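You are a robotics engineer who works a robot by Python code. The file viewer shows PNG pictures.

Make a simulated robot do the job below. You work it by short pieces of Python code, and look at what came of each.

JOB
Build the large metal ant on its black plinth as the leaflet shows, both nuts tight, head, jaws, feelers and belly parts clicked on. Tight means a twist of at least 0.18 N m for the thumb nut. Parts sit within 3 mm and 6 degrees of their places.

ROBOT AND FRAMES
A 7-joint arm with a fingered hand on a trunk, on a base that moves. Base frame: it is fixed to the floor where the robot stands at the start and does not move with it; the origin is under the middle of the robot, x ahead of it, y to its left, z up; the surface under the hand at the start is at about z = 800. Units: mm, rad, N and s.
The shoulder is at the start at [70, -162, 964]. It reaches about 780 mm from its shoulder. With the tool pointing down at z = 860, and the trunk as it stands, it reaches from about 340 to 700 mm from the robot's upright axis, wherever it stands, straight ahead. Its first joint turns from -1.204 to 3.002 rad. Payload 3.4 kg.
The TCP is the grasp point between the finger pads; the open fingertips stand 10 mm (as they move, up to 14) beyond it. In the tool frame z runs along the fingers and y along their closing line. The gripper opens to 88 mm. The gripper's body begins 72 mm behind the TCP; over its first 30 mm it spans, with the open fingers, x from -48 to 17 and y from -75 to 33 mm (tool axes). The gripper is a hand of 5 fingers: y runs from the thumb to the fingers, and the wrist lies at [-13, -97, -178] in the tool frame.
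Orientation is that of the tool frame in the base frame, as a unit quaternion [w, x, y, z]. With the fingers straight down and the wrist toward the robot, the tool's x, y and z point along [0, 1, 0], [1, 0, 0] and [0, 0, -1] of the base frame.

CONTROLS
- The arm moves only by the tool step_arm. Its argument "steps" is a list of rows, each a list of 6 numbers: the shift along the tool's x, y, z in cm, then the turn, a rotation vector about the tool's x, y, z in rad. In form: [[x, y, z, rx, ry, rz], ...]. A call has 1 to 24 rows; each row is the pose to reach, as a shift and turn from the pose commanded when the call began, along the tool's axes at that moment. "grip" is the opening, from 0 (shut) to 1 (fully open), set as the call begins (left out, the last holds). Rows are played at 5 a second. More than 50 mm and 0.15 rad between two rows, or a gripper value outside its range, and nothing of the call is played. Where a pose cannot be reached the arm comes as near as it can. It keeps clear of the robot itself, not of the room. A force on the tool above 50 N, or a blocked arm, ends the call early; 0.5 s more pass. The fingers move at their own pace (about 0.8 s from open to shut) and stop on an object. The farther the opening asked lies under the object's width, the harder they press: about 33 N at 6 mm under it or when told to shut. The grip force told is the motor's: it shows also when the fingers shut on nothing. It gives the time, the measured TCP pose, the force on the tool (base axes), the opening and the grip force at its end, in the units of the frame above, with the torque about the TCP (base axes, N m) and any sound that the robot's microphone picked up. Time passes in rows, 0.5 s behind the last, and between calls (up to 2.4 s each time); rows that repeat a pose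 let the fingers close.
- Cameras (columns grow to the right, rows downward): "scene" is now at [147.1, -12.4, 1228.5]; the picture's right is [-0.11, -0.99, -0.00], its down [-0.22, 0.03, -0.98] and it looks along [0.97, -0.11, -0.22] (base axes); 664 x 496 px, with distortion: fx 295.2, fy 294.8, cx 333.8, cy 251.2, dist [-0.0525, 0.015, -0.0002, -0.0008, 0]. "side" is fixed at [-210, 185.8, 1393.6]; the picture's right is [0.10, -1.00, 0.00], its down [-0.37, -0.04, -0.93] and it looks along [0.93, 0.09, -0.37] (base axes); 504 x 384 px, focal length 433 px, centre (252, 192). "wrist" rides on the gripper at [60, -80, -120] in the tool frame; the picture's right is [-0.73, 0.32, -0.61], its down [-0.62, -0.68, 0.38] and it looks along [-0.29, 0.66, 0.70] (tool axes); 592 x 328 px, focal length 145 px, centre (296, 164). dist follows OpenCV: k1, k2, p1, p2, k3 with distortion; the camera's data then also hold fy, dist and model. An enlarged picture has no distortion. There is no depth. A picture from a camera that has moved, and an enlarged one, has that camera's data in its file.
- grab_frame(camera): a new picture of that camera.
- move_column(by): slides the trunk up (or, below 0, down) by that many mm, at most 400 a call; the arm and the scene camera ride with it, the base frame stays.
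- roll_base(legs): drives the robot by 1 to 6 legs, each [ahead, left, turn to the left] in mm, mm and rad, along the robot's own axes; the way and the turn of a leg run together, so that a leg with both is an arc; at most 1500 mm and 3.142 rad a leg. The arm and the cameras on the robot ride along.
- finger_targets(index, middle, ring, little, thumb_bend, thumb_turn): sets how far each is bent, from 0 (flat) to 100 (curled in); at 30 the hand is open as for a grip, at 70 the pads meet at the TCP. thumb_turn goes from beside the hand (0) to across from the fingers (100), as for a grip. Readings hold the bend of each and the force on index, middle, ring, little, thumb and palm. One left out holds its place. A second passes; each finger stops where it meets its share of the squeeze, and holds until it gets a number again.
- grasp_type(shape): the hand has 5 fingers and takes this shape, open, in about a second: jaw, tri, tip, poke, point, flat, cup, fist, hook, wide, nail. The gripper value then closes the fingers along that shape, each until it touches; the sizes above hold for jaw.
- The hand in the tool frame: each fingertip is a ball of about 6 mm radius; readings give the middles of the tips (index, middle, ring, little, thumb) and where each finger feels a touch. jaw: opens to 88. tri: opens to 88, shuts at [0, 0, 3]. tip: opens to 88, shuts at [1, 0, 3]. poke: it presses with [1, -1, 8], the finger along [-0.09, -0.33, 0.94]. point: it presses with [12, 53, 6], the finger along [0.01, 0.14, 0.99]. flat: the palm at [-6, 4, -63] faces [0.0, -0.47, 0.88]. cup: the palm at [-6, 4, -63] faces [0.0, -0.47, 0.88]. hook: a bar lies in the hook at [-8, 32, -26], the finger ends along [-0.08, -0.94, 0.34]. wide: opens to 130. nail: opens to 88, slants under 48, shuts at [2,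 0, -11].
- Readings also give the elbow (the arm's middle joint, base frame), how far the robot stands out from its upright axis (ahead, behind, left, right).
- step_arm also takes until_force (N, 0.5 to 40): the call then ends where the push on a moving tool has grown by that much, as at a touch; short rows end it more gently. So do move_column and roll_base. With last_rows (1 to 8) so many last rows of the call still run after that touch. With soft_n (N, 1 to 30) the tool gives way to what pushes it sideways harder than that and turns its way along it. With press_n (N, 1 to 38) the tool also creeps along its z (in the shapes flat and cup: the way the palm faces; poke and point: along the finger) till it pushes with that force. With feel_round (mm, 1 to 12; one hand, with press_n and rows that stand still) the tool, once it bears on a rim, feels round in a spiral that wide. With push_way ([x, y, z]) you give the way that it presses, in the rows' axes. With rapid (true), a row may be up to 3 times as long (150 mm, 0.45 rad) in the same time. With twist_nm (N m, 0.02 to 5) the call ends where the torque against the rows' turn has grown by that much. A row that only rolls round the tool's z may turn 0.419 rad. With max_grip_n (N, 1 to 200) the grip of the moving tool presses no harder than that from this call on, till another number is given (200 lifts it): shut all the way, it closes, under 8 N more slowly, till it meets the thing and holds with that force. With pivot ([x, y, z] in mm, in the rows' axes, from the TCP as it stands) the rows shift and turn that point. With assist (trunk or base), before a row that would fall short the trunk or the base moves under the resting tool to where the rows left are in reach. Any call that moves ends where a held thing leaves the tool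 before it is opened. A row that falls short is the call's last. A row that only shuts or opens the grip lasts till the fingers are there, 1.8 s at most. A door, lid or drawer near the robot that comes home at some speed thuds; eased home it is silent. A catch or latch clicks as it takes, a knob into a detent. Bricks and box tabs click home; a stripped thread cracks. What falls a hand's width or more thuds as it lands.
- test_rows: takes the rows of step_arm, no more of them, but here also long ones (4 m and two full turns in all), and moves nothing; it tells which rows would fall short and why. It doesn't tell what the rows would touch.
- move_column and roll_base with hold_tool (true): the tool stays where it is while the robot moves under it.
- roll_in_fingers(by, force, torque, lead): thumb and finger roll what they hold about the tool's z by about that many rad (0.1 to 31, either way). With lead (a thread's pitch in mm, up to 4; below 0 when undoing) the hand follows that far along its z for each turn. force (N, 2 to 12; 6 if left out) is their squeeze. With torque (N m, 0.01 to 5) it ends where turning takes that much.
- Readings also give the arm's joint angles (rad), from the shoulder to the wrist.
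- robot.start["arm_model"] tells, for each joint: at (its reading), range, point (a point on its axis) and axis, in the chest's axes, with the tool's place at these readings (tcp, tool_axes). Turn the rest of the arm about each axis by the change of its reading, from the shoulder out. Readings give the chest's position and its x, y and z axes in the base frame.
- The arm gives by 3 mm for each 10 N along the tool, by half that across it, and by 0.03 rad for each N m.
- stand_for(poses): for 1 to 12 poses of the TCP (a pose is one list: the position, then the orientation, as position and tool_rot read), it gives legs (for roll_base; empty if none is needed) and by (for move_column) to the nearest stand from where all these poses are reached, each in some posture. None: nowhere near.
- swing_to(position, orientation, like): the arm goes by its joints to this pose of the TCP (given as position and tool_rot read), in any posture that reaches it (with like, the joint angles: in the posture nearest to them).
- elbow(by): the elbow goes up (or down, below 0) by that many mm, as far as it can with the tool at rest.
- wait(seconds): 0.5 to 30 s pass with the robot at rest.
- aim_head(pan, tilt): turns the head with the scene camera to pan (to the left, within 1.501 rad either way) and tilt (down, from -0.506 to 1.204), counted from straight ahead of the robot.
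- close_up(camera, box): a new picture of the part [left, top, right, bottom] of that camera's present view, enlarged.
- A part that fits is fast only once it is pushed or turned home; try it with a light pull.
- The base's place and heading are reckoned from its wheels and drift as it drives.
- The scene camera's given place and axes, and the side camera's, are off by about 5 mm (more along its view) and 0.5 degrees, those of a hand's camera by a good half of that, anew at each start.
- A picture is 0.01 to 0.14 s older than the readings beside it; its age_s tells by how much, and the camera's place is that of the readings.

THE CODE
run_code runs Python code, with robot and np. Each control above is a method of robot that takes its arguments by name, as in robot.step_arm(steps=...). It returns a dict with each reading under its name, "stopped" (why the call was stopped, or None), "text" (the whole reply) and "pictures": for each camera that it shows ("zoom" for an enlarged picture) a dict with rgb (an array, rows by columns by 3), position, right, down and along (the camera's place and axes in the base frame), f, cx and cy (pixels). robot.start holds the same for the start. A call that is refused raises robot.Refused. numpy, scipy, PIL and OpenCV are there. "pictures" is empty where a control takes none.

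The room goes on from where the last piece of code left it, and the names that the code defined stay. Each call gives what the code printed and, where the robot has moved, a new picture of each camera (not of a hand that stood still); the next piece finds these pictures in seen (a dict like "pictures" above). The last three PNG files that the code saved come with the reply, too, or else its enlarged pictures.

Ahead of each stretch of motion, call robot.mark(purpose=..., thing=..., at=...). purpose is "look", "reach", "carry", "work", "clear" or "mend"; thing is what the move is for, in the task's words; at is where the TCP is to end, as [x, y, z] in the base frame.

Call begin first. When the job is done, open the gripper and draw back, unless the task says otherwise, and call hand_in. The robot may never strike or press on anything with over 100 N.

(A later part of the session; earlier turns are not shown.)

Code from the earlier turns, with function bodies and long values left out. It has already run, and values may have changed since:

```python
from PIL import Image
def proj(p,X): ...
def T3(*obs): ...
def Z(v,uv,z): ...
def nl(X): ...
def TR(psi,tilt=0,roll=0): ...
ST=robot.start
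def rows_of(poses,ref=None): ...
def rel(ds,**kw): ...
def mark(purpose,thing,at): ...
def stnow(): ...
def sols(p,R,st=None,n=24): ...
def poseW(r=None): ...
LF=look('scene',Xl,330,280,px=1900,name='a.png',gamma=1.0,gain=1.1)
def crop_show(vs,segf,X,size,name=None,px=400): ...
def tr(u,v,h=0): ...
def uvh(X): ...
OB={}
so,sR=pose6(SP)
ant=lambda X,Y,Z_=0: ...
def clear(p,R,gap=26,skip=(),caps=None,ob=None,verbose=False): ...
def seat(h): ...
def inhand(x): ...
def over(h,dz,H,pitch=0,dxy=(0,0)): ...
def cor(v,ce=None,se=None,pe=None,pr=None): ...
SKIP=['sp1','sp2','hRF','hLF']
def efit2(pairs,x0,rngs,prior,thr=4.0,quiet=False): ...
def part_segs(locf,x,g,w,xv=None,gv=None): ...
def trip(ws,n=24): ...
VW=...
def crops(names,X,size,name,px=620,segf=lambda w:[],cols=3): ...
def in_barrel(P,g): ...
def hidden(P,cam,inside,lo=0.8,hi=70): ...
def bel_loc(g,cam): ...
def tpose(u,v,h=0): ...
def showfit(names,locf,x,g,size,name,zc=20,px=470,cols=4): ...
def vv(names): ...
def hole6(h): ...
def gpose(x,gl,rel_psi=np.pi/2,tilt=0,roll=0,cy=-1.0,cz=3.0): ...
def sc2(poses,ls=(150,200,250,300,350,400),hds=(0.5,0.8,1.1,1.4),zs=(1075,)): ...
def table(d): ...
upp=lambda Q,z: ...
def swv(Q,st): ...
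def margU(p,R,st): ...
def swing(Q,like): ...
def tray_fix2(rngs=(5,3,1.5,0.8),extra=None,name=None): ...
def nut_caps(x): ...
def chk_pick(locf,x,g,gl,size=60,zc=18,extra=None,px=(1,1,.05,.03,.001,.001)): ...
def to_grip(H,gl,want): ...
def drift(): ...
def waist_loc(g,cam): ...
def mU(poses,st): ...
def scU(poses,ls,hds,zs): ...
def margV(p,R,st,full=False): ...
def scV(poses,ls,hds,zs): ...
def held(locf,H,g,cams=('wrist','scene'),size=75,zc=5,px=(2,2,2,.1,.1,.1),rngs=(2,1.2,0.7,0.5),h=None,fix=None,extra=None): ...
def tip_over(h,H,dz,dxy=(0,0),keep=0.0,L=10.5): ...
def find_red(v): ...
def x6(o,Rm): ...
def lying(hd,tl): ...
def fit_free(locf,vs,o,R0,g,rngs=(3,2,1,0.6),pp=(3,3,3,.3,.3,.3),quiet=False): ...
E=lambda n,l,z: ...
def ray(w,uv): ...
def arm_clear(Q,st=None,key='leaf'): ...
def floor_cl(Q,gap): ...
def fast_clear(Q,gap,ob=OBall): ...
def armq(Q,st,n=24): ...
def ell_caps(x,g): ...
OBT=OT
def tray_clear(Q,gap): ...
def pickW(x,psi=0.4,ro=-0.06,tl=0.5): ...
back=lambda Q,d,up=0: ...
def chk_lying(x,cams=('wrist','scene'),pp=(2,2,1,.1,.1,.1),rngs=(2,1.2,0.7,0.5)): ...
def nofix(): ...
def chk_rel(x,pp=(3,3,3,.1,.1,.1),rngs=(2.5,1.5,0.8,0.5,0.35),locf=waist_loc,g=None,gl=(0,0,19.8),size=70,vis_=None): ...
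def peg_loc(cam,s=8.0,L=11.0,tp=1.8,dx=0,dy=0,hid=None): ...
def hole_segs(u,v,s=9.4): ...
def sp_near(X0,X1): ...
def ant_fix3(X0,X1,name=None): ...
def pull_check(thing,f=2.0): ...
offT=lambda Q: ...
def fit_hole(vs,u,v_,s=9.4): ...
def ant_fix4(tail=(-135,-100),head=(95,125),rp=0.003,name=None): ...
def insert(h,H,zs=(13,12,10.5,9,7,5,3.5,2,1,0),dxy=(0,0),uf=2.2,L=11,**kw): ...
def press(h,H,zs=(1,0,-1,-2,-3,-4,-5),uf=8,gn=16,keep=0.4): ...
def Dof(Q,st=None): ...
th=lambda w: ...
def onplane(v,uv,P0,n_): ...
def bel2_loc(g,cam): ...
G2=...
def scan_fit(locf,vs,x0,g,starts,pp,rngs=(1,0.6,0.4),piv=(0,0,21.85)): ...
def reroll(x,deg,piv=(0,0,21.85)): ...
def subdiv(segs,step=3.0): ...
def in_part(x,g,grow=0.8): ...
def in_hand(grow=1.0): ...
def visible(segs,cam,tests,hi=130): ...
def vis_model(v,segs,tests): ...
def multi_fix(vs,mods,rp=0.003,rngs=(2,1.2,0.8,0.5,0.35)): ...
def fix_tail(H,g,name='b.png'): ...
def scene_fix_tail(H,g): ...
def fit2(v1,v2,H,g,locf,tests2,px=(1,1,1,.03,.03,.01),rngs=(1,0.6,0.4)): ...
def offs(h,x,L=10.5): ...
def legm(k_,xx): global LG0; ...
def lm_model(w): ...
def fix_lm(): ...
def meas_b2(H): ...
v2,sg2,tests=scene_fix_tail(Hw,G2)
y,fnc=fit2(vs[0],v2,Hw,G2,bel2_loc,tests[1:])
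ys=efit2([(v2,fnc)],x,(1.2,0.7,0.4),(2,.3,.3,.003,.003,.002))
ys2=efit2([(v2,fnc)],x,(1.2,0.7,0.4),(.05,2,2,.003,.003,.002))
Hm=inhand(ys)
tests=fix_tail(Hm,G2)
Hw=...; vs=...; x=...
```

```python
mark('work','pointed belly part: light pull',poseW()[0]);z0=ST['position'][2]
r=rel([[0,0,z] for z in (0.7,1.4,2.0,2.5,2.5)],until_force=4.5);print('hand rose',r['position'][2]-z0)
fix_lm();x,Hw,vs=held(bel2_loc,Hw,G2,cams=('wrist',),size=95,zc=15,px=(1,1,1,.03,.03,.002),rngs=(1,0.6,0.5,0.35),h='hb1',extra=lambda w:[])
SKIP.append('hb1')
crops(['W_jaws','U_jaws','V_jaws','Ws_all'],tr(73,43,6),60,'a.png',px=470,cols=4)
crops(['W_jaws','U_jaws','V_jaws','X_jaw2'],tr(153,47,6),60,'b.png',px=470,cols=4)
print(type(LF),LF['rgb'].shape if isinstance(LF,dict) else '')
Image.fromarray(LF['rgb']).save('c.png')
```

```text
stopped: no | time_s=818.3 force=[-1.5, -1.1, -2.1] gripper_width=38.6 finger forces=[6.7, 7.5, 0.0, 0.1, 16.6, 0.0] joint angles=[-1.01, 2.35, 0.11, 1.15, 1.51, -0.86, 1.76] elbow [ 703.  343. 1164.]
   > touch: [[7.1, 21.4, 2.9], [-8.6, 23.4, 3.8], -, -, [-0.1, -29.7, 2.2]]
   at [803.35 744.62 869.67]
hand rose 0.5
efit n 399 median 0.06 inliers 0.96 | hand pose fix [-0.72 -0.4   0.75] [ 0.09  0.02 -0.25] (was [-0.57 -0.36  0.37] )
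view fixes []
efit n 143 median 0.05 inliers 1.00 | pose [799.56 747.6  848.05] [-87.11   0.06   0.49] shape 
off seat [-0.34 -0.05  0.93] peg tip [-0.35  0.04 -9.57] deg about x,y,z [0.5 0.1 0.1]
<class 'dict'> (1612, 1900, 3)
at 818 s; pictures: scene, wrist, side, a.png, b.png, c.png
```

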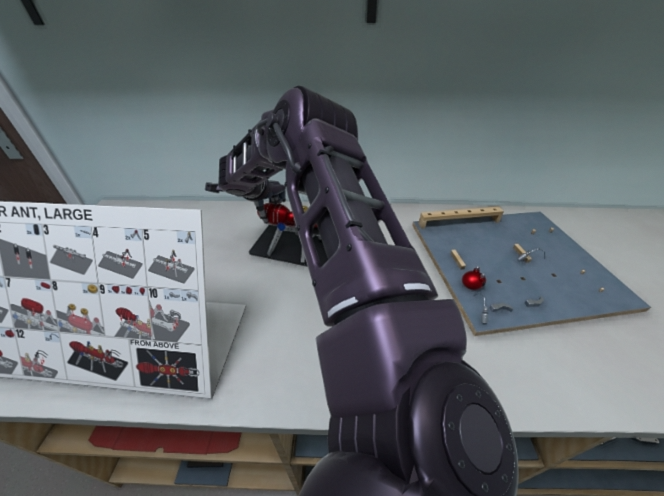

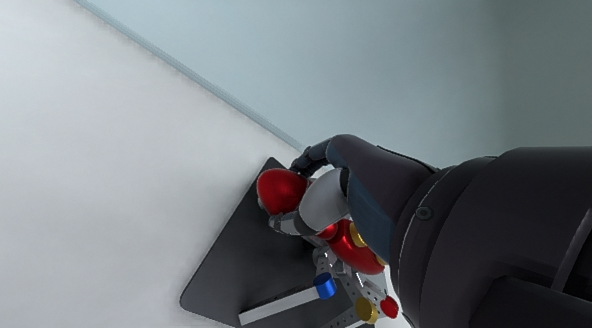

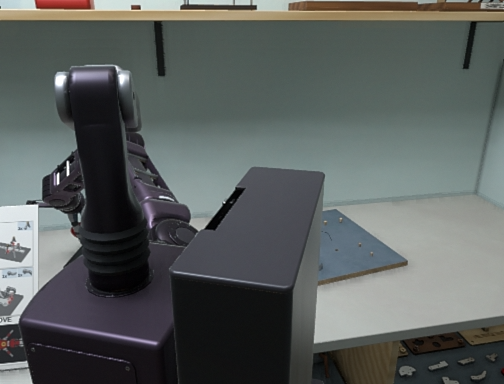

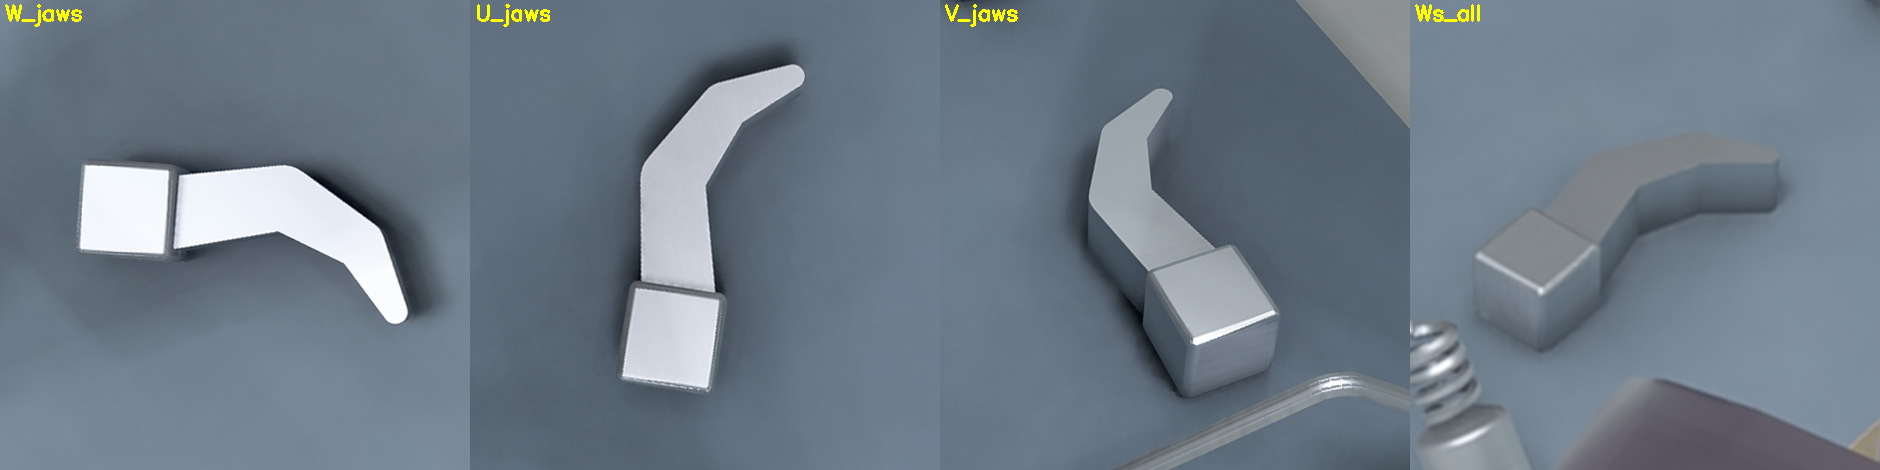

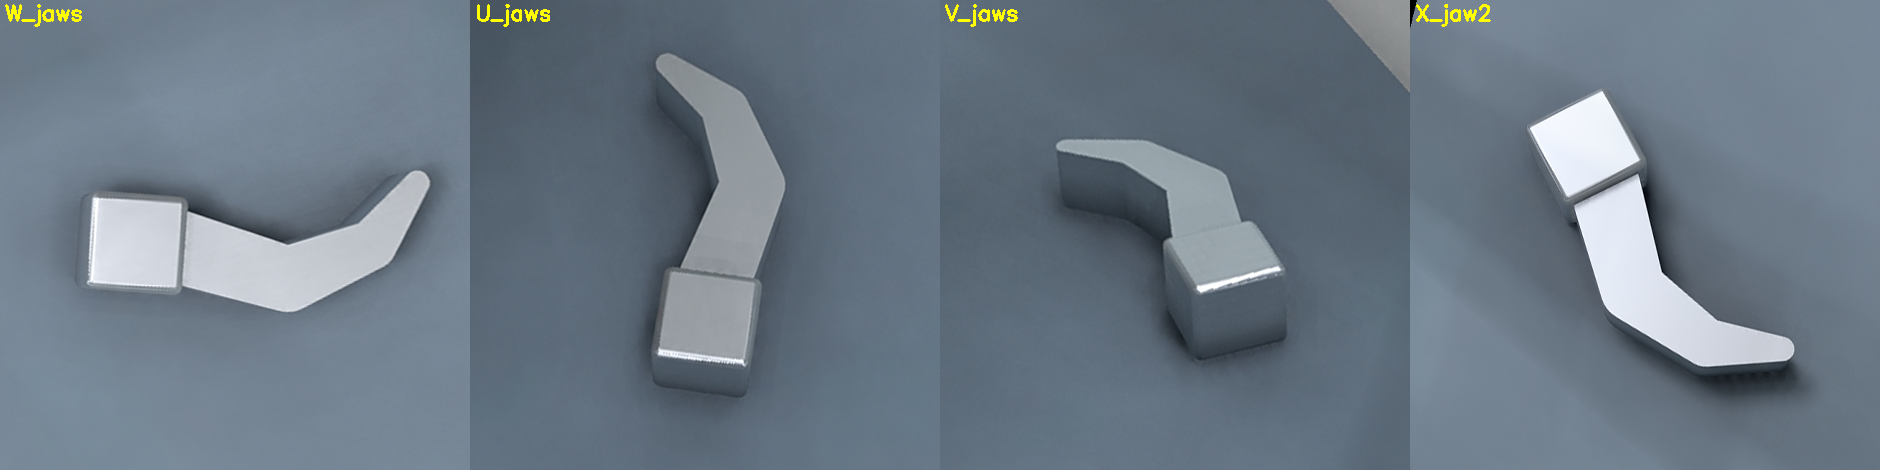

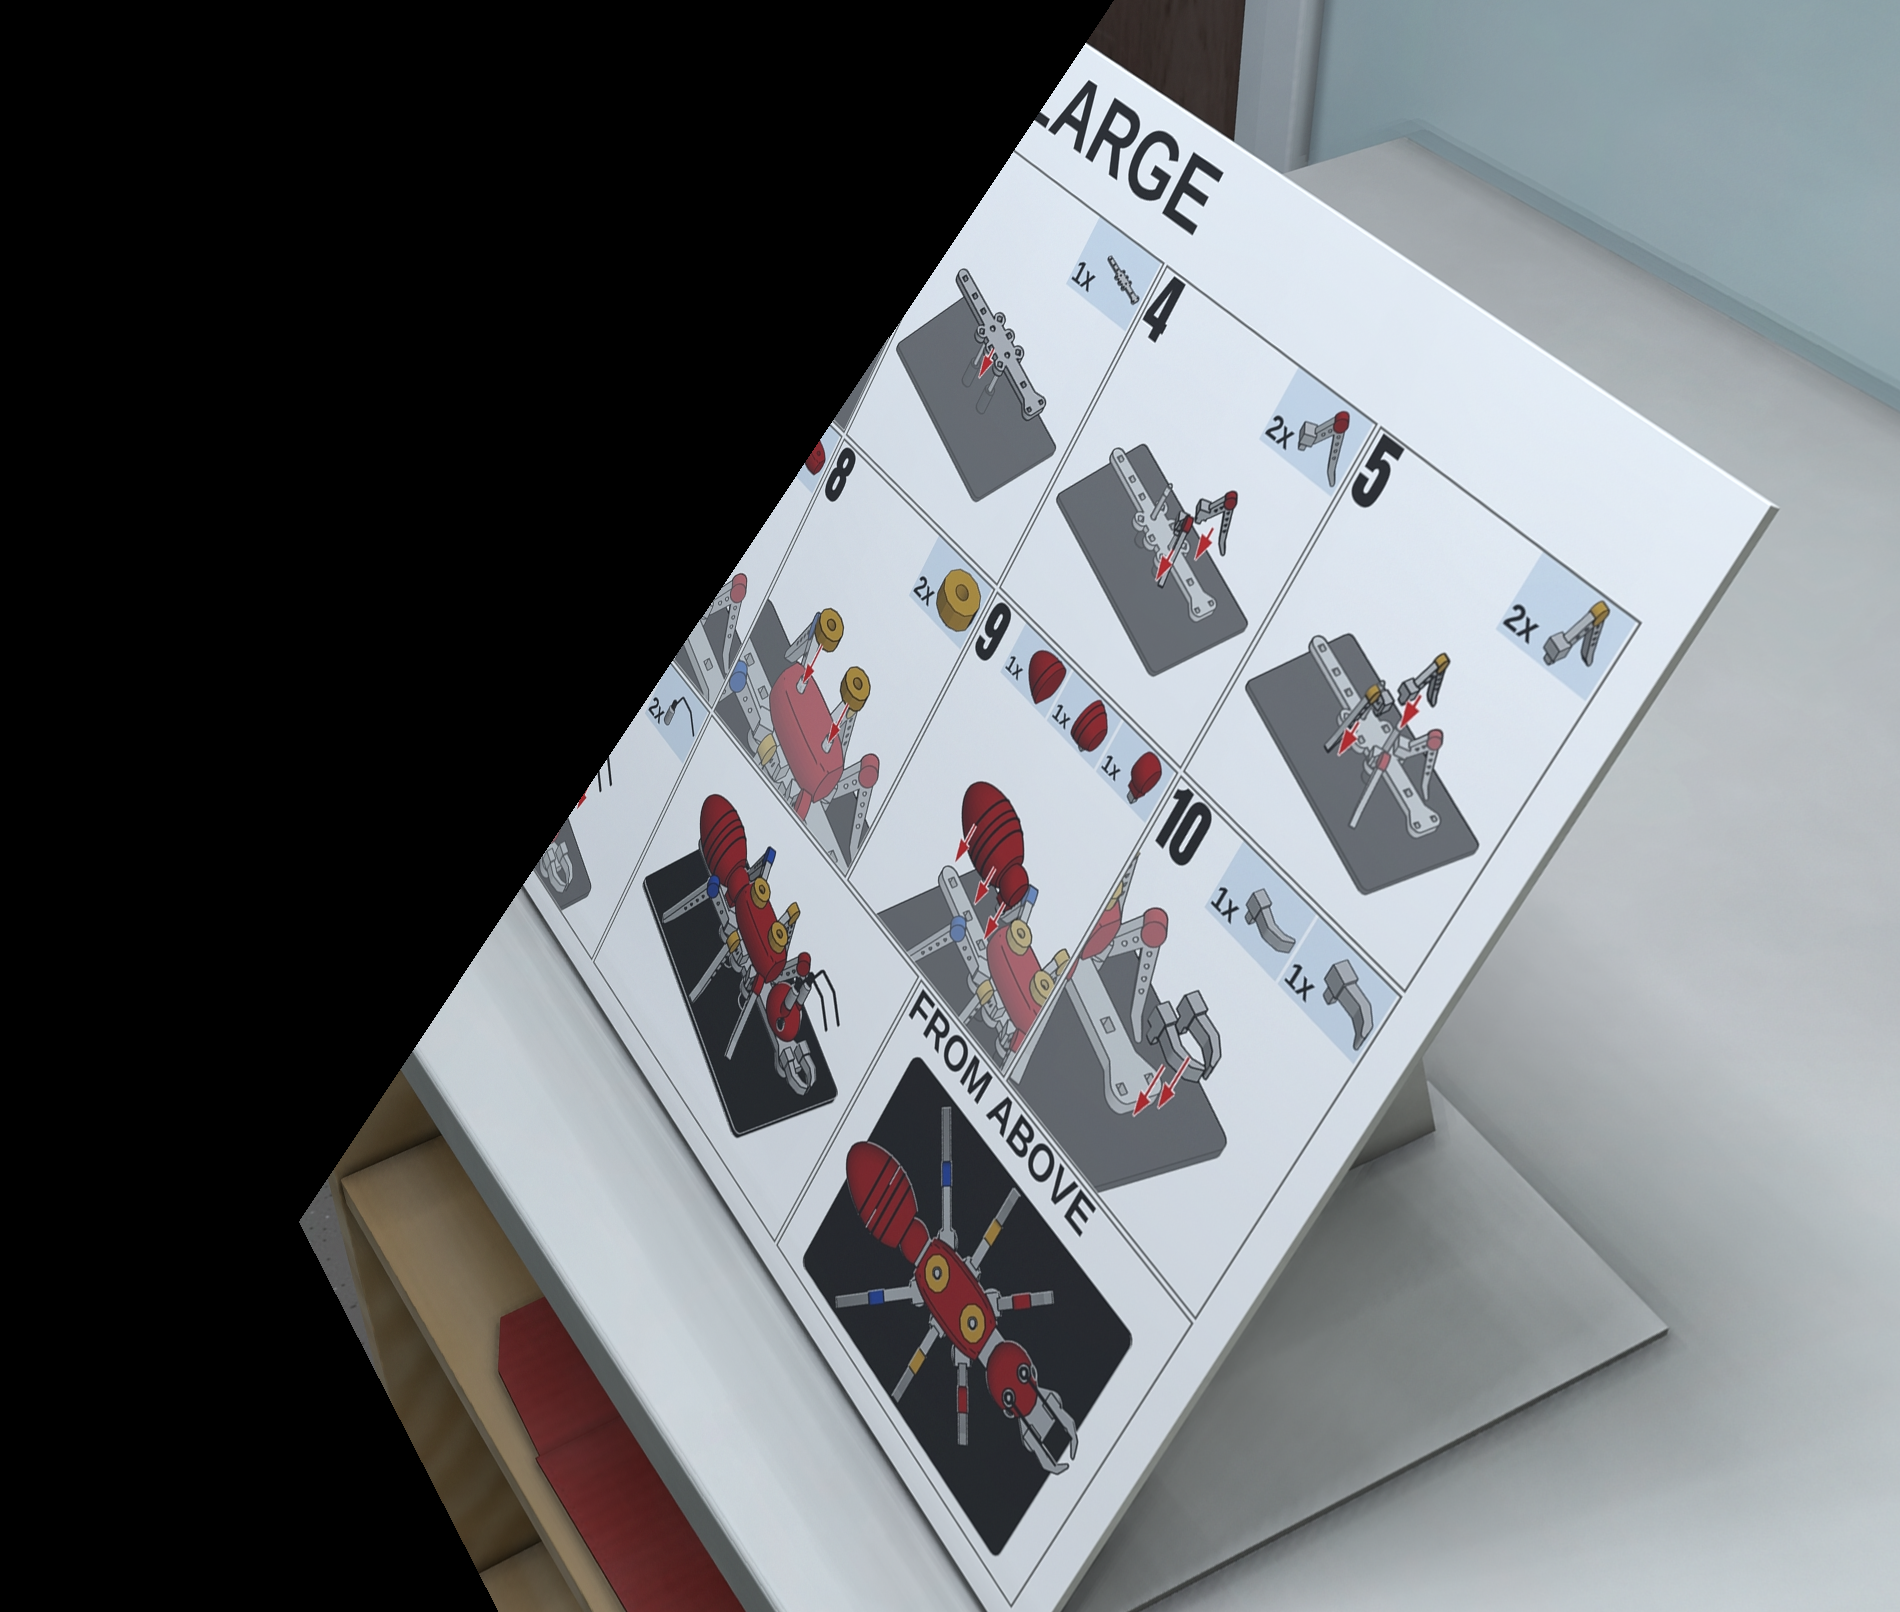

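```python
def uncrop(k,X,size,px,uv):
    v=VW[k];w=cor(v);c=proj(w,X)[0];s=px/(size*v['f']/np.linalg.norm(X-w['position']));return (np.array(uv,float)-px/2)/s+c
X1=tr(73,43,6);c1=lambda k,uv,col:(VW[k],uncrop(k,X1,60,470,(uv[0]-470*col,uv[1])))
pts={'I1':[('W_jaws',(278,231),0),('U_jaws',(706,186),1),('V_jaws',(1151,189),2)],
 'I2':[('W_jaws',(345,263),0),('U_jaws',(741,123),1),('V_jaws',(1147,139),2)],
 'O1':[('W_jaws',(292,165),0),('U_jaws',(641,169),1),('V_jaws',(1088,198),2)],
 'O2':[('W_jaws',(381,229),0),('U_jaws',(713,84),1),('V_jaws',(1102,130),2)],
 'T':[('W_jaws',(396,312),0),('U_jaws',(793,76),1),('V_jaws',(1163,96),2)],
 'B1':[('W_jaws',(86,165),0),('U_jaws',(625,374),1),('V_jaws',(1194,338),2)],
 'B2':[('W_jaws',(81,248),0),('U_jaws',(709,384),1),('V_jaws',(1271,314),2)],
 'B3':[('W_jaws',(170,169),0),('U_jaws',(636,288),1),('V_jaws',(1155,270),2)],
 'B4':[('W_jaws',(163,253),0),('U_jaws',(720,299),1),('V_jaws',(1231,249),2)]}
for k,o in pts.items():
    P=T3(*[c1(*a) for a in o]);P=P[0] if isinstance(P,tuple) else P;print(k,np.round(uvh(P)-[60,45,0],2))
for k,uv in {'O0':(180,176),'I0':(175,248)}.items(): print(k,np.round(uvh(Z(*c1('W_jaws',uv,0),815.9+8))-[60,45,0],2))
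```

```text
I1 [18.78 -1.23  8.97]
I2 [27.28 -4.53  8.89]
O1 [19.79  7.06  9.55]
O2 [31.57 -0.05  8.4 ]
T [ 34.11 -10.15   8.91]
B1 [-5.07  4.93 10.93]
B2 [-4.88 -5.18 10.14]
B3 [ 5.15  5.13 11.22]
B4 [ 5.19 -5.11 10.51]
O0 [5.91 4.78 7.99]
I0 [ 6.01 -4.23  7.99]
at 818 s; pictures: none, as the robot has not moved
```

```python
JPEG={'on':False,'s':6.0,'L':9.0}
def rbox_sil(c,h,r,cam):
    """silhouette edges of a rounded box; fixed count with mask"""
    c=np.array(c,float);h=np.array(h,float)-r;d=cam-c;out=[];mk=[]
    for a in range(3):
        b,e=[i for i in range(3) if i!=a]
        for sb in (1,-1):
            for se in (1,-1):
                m=c.copy();m[b]+=sb*h[b];m[e]+=se*h[e];v=cam-m;vb,ve=sb*v[b],se*v[e];t=np.zeros(3);t[a]=h[a]*0.85
                n=np.zeros(3);n[b]=sb*abs(ve);n[e]=se*abs(vb);n/=np.linalg.norm(n)+1e-9
                out.append((m+n*r-t,m+n*r+t));mk.append(vb*ve<0)
    return out,mk
def jaw_poly(g):
    s=g[-1];O0y,O1x,O1y,O2x,O2y,Tx,Ty,rt,I2x,I2y,I1x,I1y,I0y=g[5:18];T=np.array([Tx,Ty])
    def tang(P,sg):
        d=T-P;L=np.linalg.norm(d);a=np.arctan2(d[1],d[0])+sg*np.arcsin(rt/L);return P+np.sqrt(L*L-rt*rt)*np.array([np.cos(a),np.sin(a)]),a+sg*np.pi/2
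    Ta,a1=tang(np.array([O2x,O2y]),1);Tb,a2=tang(np.array([I2x,I2y]),-1)
    arc=[T+rt*np.array([np.cos(t),np.sin(t)]) for t in np.linspace(a1,a2,6)[1:-1]]
    P=np.array([[6,O0y],[O1x,O1y],[O2x,O2y],Ta]+arc+[Tb,[I2x,I2y],[I1x,I1y],[6,I0y]]);return P*[1,-s]
def in_poly(Q,P):
    x,y=Q[:,0:1],Q[:,1:2];a=P;b=np.roll(P,-1,0);c=((a[:,1]>y)!=(b[:,1]>y))&(x<(b[:,0]-a[:,0])*(y-a[:,1])/(b[:,1]-a[:,1]+1e-12)+a[:,0]);return c.sum(1)%2==1
def in_jaw(Q,g,gr=-0.35):
    bt,b,hb,ha,h0=g[:5];P=jaw_poly(g)
    return ((np.abs(Q[:,:2]).max(1)<b+gr)&(Q[:,2]>-gr)&(Q[:,2]<hb+gr))|(in_poly(Q,P)&(Q[:,2]>h0-gr)&(Q[:,2]<ha+gr))
def jaw_loc(g,cam):
    bt,b,hb,ha,h0=g[:5];s=g[-1];P=jaw_poly(g);out,mk=rbox_sil([0,0,hb/2],[b,b,hb/2],b-bt,cam)
    C=np.array([[1,1],[-1,1],[-1,-1],[1,-1]],float)*bt
    for i in range(4):
        a_,b_=C[i],C[(i+1)%4];n=(a_+b_)/2/bt;out.append(([*(a_*.9+b_*.1),hb],[*(a_*.1+b_*.9),hb]));mk.append(bool(n@cam[:2]>-0.35*(cam[2]-hb)) and JPEG.get('top',True))
    for i in range(len(P)-1):
        a_,b_=P[i],P[i+1];L=np.linalg.norm(b_-a_);t=(b_-a_)/L;n=np.array([-t[1],t[0]])*(-s);tr_=1.0 if L>4 else 0;m=2 if L>4 else 1
        for j in range(m):
            u0=a_+t*(tr_+(L-2*tr_)*j/m);u1=a_+t*(tr_+(L-2*tr_)*(j+1)/m)
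            out.append(([*u0,ha],[*u1,ha]));mk.append(True)
            out.append(([*u0,h0],[*u1,h0]));mk.append(bool(n@(cam[:2]-u0)>0.2*abs(cam[2])))
    o,m=peg_loc(cam,JPEG['s'],L=JPEG['L']);out+=o;mk+=[bool(k) and JPEG['on'] for k in m]
    out=np.array(out,float);mk=np.array(mk,bool)&~hidden(out.mean(1),cam,lambda Q:in_jaw(Q,g),lo=0.8,hi=45);return out,mk
GJ=np.array([5.1,6,10.7,9,0.5,4.7,19.8,7.1,31.6,0,34.1,-10.15,1.5,27.3,-4.5,18.8,-1.2,-4.2,-1.])
XJ1=tpose(60,45);XJ2=tpose(140,45)
mir=lambda g:np.concatenate([g[:-1],[-g[-1]]])
showfit(['W_jaws','U_jaws','V_jaws','Ws_all'],jaw_loc,XJ1,GJ,75,'a.png',zc=6)
fn1=lambda y,w,yv:part_segs(jaw_loc,y[:6],np.append(y[12:],-1),w,yv[:6],np.append(yv[12:],-1))
fn2=lambda y,w,yv:part_segs(jaw_loc,y[6:12],np.append(y[12:],1),w,yv[6:12],np.append(yv[12:],1))
y=efit2([(VW[k],fn1) for k in ('W_jaws','U_jaws','V_jaws')]+[(VW[k],fn2) for k in ('W_jaws','U_jaws','V_jaws','X_jaw2')],np.concatenate([XJ1,XJ2,GJ[:-1]]),(0.9,0.6,0.4,0.3),[1,1,.05,.02,.002,.002]*2+[.2,.2,1,1,1]+[1]*13)
XJ1,XJ2,GJ=y[:6],y[6:12],np.append(y[12:],-1);print(uvh(XJ1[:3]),np.degrees(XJ1[3:]),uvh(XJ2[:3]),np.degrees(XJ2[3:]),GJ.round(2))
crops(['W_jaws','U_jaws','V_jaws'],tr(73,43,6),55,'a.png',px=620,segf=lambda w:part_segs(jaw_loc,XJ1,GJ,w))
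crops(['W_jaws','V_jaws','X_jaw2'],tr(153,47,6),55,'b.png',px=620,segf=lambda w:part_segs(jaw_loc,XJ2,mir(GJ),w))
```

```text
efit n 847 median 0.04 inliers 1.00 | [59.98 45.07 -0.05] [-63.44   0.12   0.13] [140.03  45.02  -0.03] [-63.64   0.07   0.03] [  5.2    5.2   11.13   9.26   0.37   4.74  19.86   7.18  31.46   0.    34.03 -10.05   1.55  27.28  -4.61  18.78  -1.26  -4.44  -1.  ]
at 818 s; pictures: a.png, b.png
```

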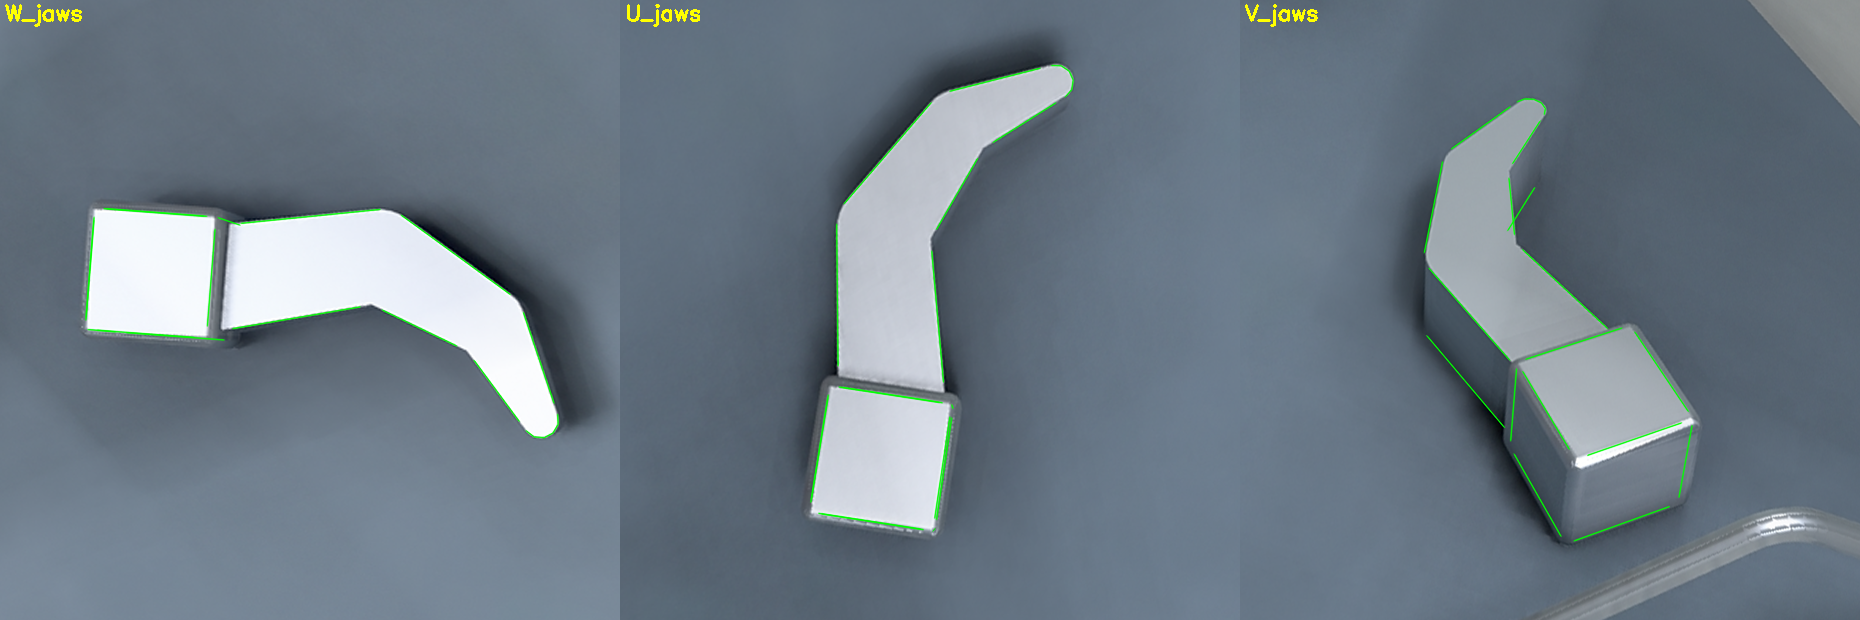

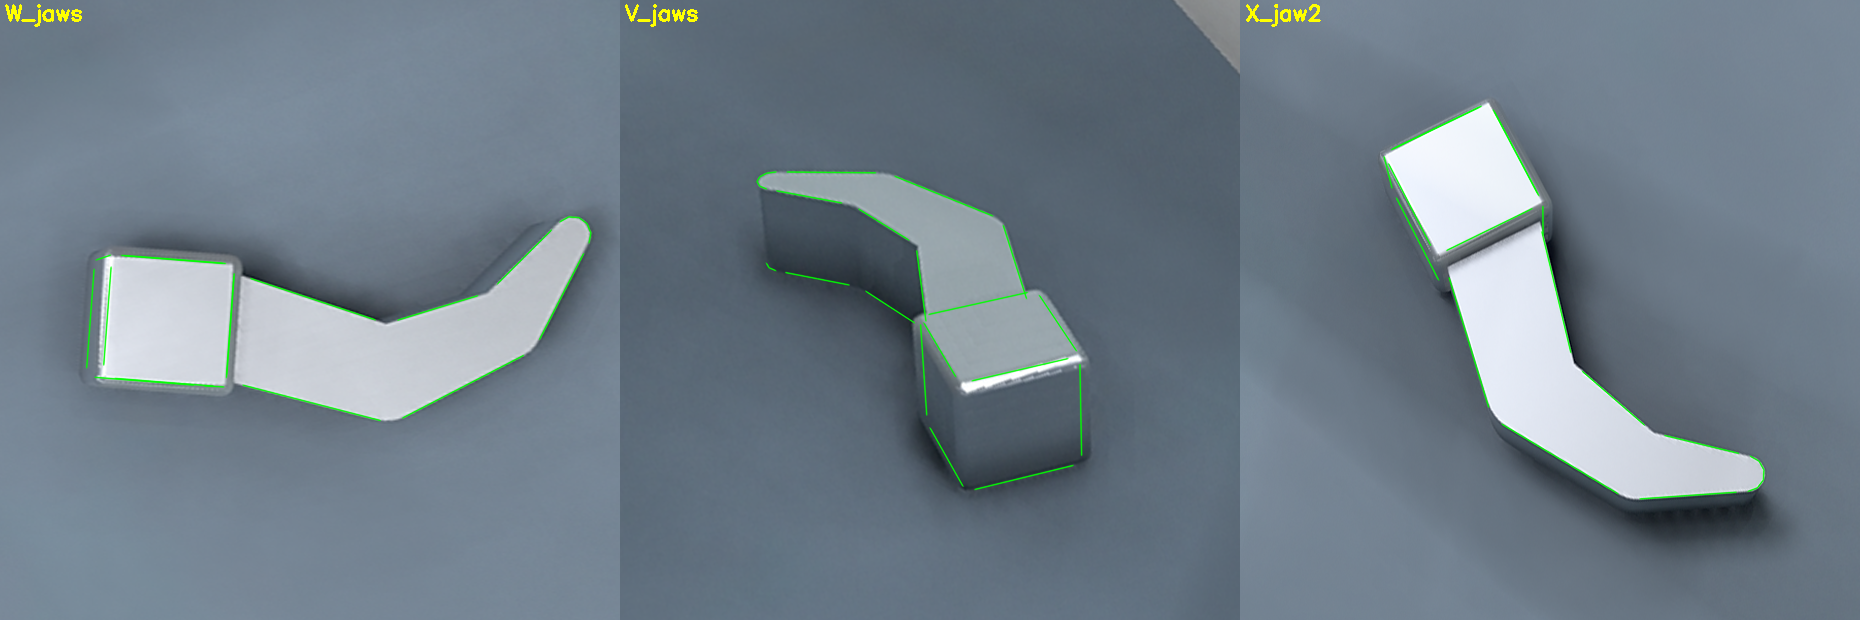

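```python
_jl=jaw_loc
def jaw_loc(g,cam):
    o,m=_jl(g,cam);top=np.zeros(len(m),bool);top[:12]=(o[:12,:,2].min(1)>g[2]-2)
    return o,m&~(top&JPEG.get('top',True))
GJ[1]=6.0
y=efit2([(VW[k],fn1) for k in ('W_jaws','U_jaws','V_jaws')]+[(VW[k],fn2) for k in ('W_jaws','U_jaws','V_jaws','X_jaw2')],np.concatenate([XJ1,XJ2,GJ[:-1]]),(0.4,0.3),[1,1,.05,.02,.002,.002]*2+[.2,.01,1,1,1]+[1]*13)
XJ1,XJ2,GJ=y[:6],y[6:12],np.append(y[12:],-1);GJ1,GJ2=GJ,mir(GJ);print(GJ.round(2))
crops(['W_jaws','V_jaws','X_jaw2'],tr(153,47,6),55,'b.png',px=620,segf=lambda w:part_segs(jaw_loc,XJ2,GJ2,w))
print({k:[(uvh(a).round().tolist(),uvh(b).round().tolist(),c) for a,b,c in v] for k,v in OBT.items() if k in('head','fe1','jaws','bars')})
for k in ('R1','R2'): print(k,[((sR.T@(a-so)).round().tolist(),(sR.T@(b-so)).round().tolist(),c) for a,b,c in OB[k]])
crops(['W_fe1','U_fe1','V_fe1','Ws_all'],tr(28,50,15),130,'a.png',px=470,cols=4)
```

```text
efit n 732 median 0.04 inliers 1.00 | [ 5.18  5.99 11.05  9.18  0.28  4.78 19.77  7.24 31.39  0.09 33.99 -9.95  1.55 27.23 -4.53 18.71 -1.2  -4.39 -1.  ]
{'head': [([48.0, 114.0, 15.0], [56.0, 114.0, 15.0], 22), ([58.0, 103.0, 30.0], [58.0, 103.0, 48.0], 6), ([58.0, 125.0, 30.0], [58.0, 125.0, 48.0], 6)], 'fe1': [([24.0, 22.0, 11.0], [24.0, 67.0, 39.0], 7)], 'jaws': [([60.0, 46.0, 5.0], [92.0, 38.0, 5.0], 8), ([140.0, 46.0, 5.0], [172.0, 54.0, 5.0], 8)], 'bars': [([60.0, 175.0, 5.0], [60.0, 225.0, 5.0], 7), ([208.0, 165.0, 5.0], [208.0, 215.0, 5.0], 7)]}
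R1 [([29.0, -22.0, 6.0], [28.0, -21.0, -6.0], 8), ([29.0, -22.0, 6.0], [49.0, -43.0, 30.0], 7), ([49.0, -43.0, 30.0], [49.0, -43.0, 30.0], 8.5), ([49.0, -43.0, 30.0], [61.0, -56.0, -23.0], 6), ([61.0, -56.0, -23.0], [67.0, -62.0, -35.0], 5)]
R2 [([29.0, 23.0, 6.0], [29.0, 22.0, -6.0], 8), ([29.0, 23.0, 6.0], [50.0, 44.0, 30.0], 7), ([50.0, 44.0, 30.0], [50.0, 44.0, 30.0], 8.5), ([50.0, 44.0, 30.0], [62.0, 57.0, -23.0], 6), ([62.0, 57.0, -23.0], [68.0, 63.0, -35.0], 5)]
at 818 s; pictures: b.png, a.png
```

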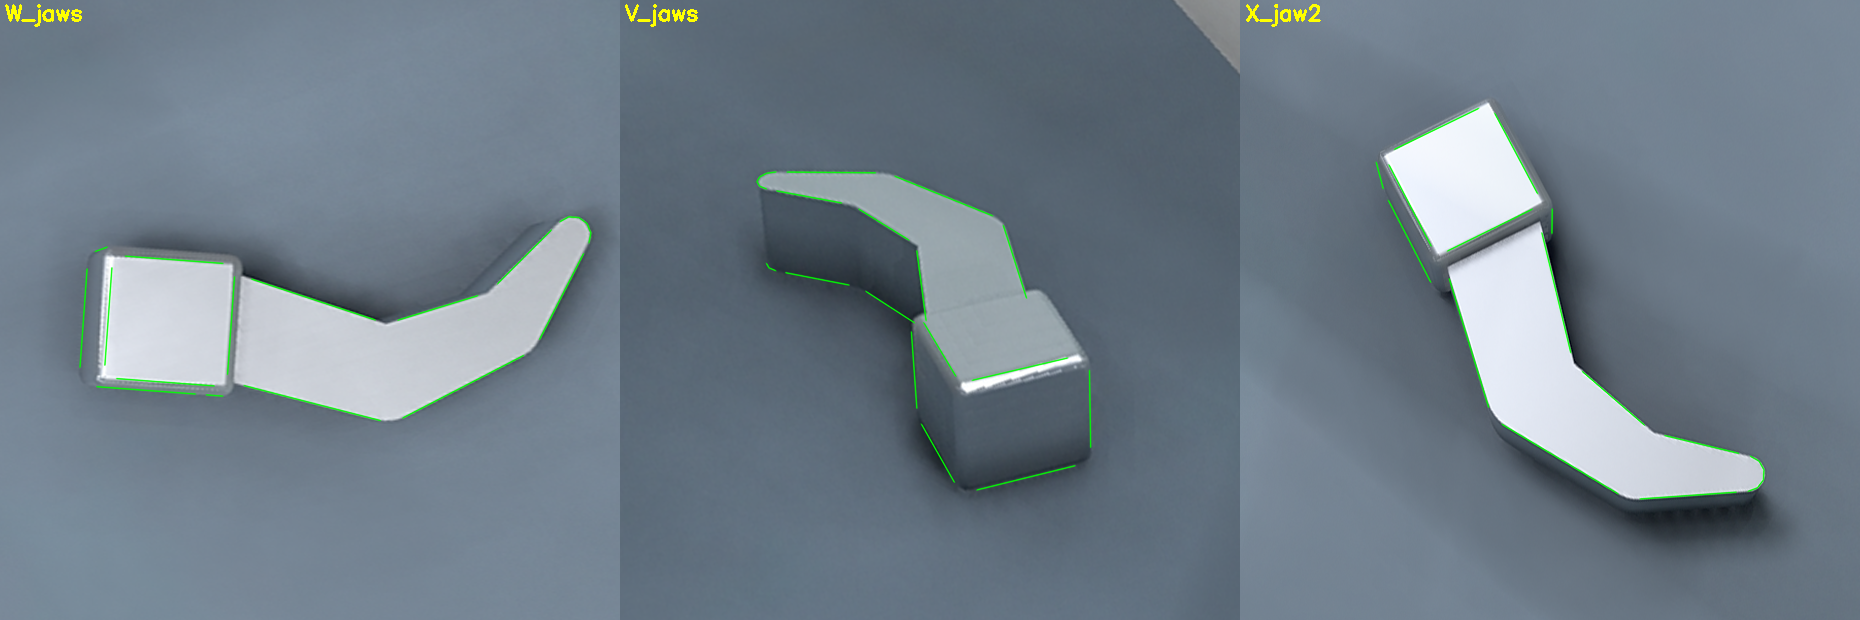

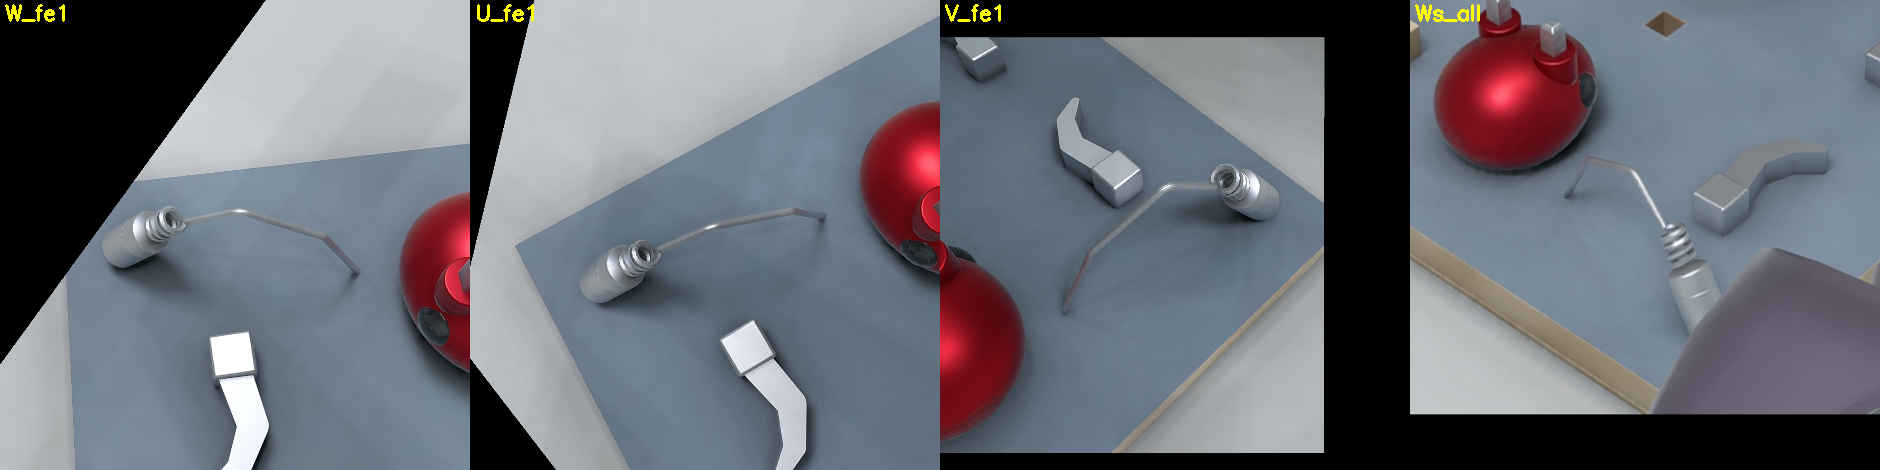

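```python
OB['bel2']=[(ant(-117.2+10,23*np.cos(t),21.85+23*np.sin(t)),ant(-117.2-22,11*np.cos(t),21.85+11*np.sin(t)),6) for t in np.linspace(-.3,np.pi+.3,14)]
p,R=poseW();print('release',clear(p-R[:,1]*1.5,R,gap=74,skip=('bel1','bel2'),verbose=True))
SHAPE='tip';GLJ=(0.5,0,7.6);st=stnow()
for t,ro in [(0,0),(-0.1,0),(-0.2,0),(0.1,0)]:
  for nm,XJ,h in (('j1',XJ1,'hJL'),('j2',XJ2,'hJR')):
    Q=gpose(XJ,GLJ,tilt=t,roll=ro);A=gpose(seat(h),GLJ,tilt=t,roll=ro)
    print(t,nm,[margV(*upp(offT(Q),z),st) for z in (0,25,60)],Dof(Q),[margV(*upp(A,z),st) for z in (0,25,60)],Dof(A),clear(*Q,gap=36,ob=OBT,skip=('jaws','bel1','bel2'),verbose=True)[:2],clear(*A,gap=30,skip=('spine',),verbose=True)[:1])
SHAPE='tri'
Q=offT(gpose(XJ1,GLJ));A=gpose(seat('hJL'),GLJ)
ws=[(p+[0,0,50],R),(p+[0,-12,85],R),(np.array([800,470,955.]),TR(0.25,-0.1,0.0)),(Q[0]+[5,45,105],TR(0.44,-0.05,0)),upp(Q,50),Q,upp(Q,22),(Q[0]+[4,25,95],TR(0.42,-0.05,0)),(A[0]+[-10,-60,70],TR(0.12,0,0)),upp(A,22),A]
print(Q[0],A[0],trip(ws))
```

```text
release [(22.7, 'spine'), (28.3, 'waist'), (32.0, 'B1')]
0 j1 [0.35, 0.37, 0.3] 371 [0.57, 0.53, 0.48] 427 [(-0.5, 'floor'), (7.3, 'head')] [(30.7, 'floor')]
0 j2 [0.15, 0.17, 0.17] 443 [0.53, 0.49, 0.43] 400 [(-0.4, 'floor'), (59.5, 'head')] [(30.7, 'floor')]
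-0.1 j1 [0.34, 0.36, 0.31] 355 [0.55, 0.52, 0.47] 432 [(-0.5, 'floor'), (7.8, 'head')] [(30.7, 'floor')]
-0.1 j2 [0.17, 0.2, 0.2] 426 [0.49, 0.45, 0.4] 406 [(-0.4, 'floor'), (56.4, 'head')] [(30.7, 'floor')]
-0.2 j1 [0.25, 0.31, 0.31] 340 [0.51, 0.47, 0.43] 438 [(-0.4, 'floor'), (8.8, 'head')] [(30.7, 'floor')]
-0.2 j2 [0.24, 0.26, 0.24] 410 [0.47, 0.44, 0.4] 412 [(-0.4, 'floor'), (53.3, 'head')] [(30.7, 'floor')]
0.1 j1 [0.29, 0.29, 0.3] 387 [0.59, 0.55, 0.49] 422 [(-0.5, 'floor'), (7.3, 'head')] [(30.7, 'floor')]
0.1 j2 [0.14, 0.15, 0.15] 460 [0.56, 0.52, 0.46] 395 [(-0.4, 'floor'), (62.6, 'head')] [(30.7, 'floor')]
[704.35 202.59 826.54] [825.95 517.58 857.72] would fall short: row 4, 5, 6, 7, 8, 9 (row 4: joint 2, 6 at its end (1 is at the shoulder); short by 76.0 mm and 0.052 rad; another posture of the ar
at 818 s; pictures: scene, wrist, side
```

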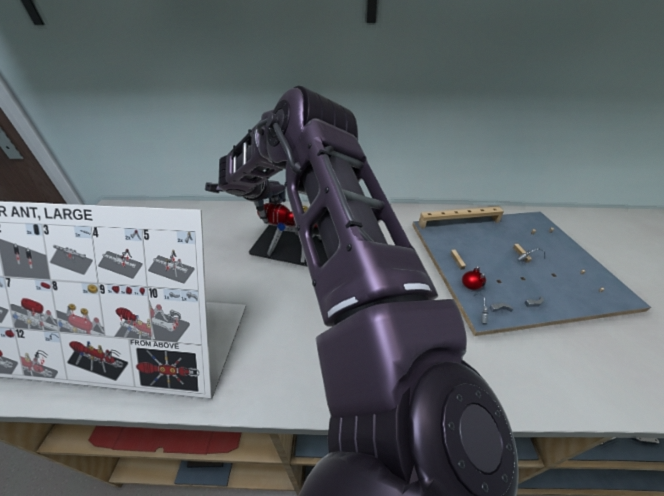

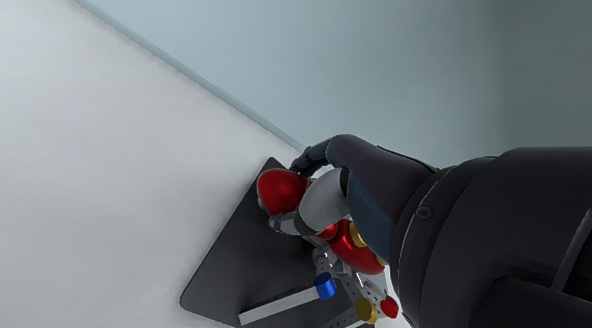

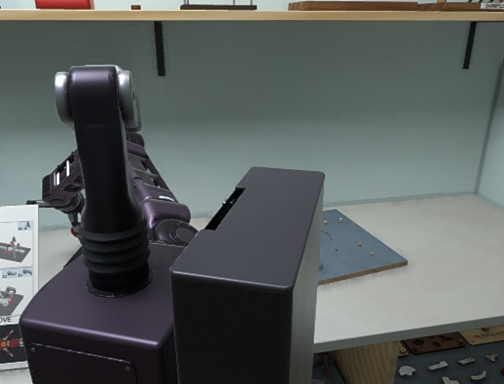

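```python
def fam(Q,st,n=36,cond=lambda x:x[1][5]<0 and x[1][1]>1.571):
    for m,q,e,D in sorted([x for x in sols(*Q,st,n) if cond(x)],key=lambda x:x[1][0]): print('   m %.2f'%m,np.round(q,2),np.round(nl(e)),round(D))
print('jaw1');fam(Q,st);print('jaw2');fam(offT(gpose(XJ2,GLJ)),st);print('seat');fam(A,st)
print(robot.test_rows(steps=rows_of(ws))['text'].split('\n')[0])
```

```text
jaw1
   m 0.07 [-0.54  1.98 -1.96  1.95 -1.2  -1.34 -2.42] [ 702.  161. 1162.] 370
   m 0.21 [-0.26  2.04 -2.1   1.95 -1.26 -1.2  -2.47] [ 685.  142. 1190.] 370
   m 0.36 [-0.03  2.11 -2.19  1.95 -1.33 -1.05 -2.52] [ 663.  120. 1212.] 370
   m 0.33 [ 0.16  2.19 -2.24  1.95 -1.39 -0.9  -2.56] [ 638.   97. 1229.] 370
   m 0.29 [ 0.33  2.28 -2.26  1.95 -1.45 -0.75 -2.59] [ 611.   74. 1240.] 370
   m 0.21 [ 0.48  2.36 -2.26  1.95 -1.51 -0.6  -2.61] [ 582.   50. 1245.] 370
   m 0.12 [ 0.62  2.44 -2.24  1.95 -1.59 -0.44 -2.62] [ 551.   28. 1243.] 370
   m 0.04 [ 0.76  2.52 -2.21  1.95 -1.7  -0.29 -2.59] [ 521.    7. 1234.] 370
jaw2
   m 0.04 [-0.14  1.83 -2.43  1.59 -1.27 -1.37 -2.24] [ 687.  108. 1134.] 442
   m 0.04 [ 0.1   1.92 -2.53  1.59 -1.37 -1.24 -2.27] [ 672.   94. 1159.] 442
   m 0.01 [ 0.27  2.01 -2.55  1.59 -1.48 -1.11 -2.29] [ 654.   78. 1179.] 442
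   m 0.02 [ 0.41  2.11 -2.54  1.59 -1.59 -0.98 -2.3 ] [ 632.   62. 1195.] 442
   m 0.05 [ 0.53  2.2  -2.51  1.59 -1.71 -0.84 -2.28] [ 608.   44. 1206.] 442
   m 0.10 [ 0.64  2.29 -2.47  1.59 -1.85 -0.71 -2.25] [ 582.   27. 1212.] 442
   m 0.15 [ 0.75  2.38 -2.41  1.59 -2.02 -0.59 -2.17] [ 556.   10. 1212.] 442
   m 0.10 [ 0.85  2.46 -2.35  1.59 -2.26 -0.47 -2.02] [ 529.   -6. 1207.] 442
   m 0.03 [ 0.96  2.54 -2.28  1.59 -2.59 -0.39 -1.78] [ 503.  -21. 1197.] 442
seat
   m 0.04 [-0.8   2.53 -0.97  1.67 -1.15 -0.13 -1.52] [ 675.  331. 1227.] 427
   m 0.18 [-0.56  2.38 -0.87  1.67  1.21 -0.16  2.19] [ 679.  266. 1241.] 427
   m 0.26 [-0.43  2.31 -0.83  1.67  1.29 -0.29  1.99] [ 680.  233. 1239.] 427
   m 0.34 [-0.29  2.22 -0.81  1.67  1.29 -0.42  1.88] [ 681.  201. 1231.] 427
   m 0.42 [-0.14  2.14 -0.81  1.67  1.26 -0.56  1.79] [ 681.  170. 1218.] 427
   m 0.51 [ 0.03  2.06 -0.83  1.67  1.22 -0.69  1.72] [ 680.  143. 1200.] 427
   m 0.58 [ 0.24  1.98 -0.89  1.67  1.17 -0.82  1.64] [ 679.  119. 1177.] 427
   m 0.47 [ 0.5   1.91 -1.01  1.67  1.11 -0.94  1.56] [ 678.   99. 1150.] 427
   m 0.35 [ 0.85  1.86 -1.21  1.67  1.04 -1.06  1.49] [ 676.   84. 1121.] 427
   m 0.23 [ 1.28  1.83 -1.5   1.67  0.97 -1.18  1.4 ] [ 673.   74. 1089.] 427
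   m 0.12 [ 1.74  1.84 -1.81  1.67  0.9  -1.29  1.32] [ 671.   70. 1056.] 427
   m 0.02 [ 2.13  1.88 -2.06  1.67  0.81 -1.4   1.22] [ 668.   72. 1023.] 427
would fall short: row 4, 5, 6, 7, 8, 9 (row 4: joint 2, 6 at its end (1 is at the shoulder); short by 76.0 mm and 0.052 rad; another posture of the arm reaches the last pose; with assist the robot looks for a place from which the rows are in reach)
at 818 s; pictures: scene, wrist, side
```

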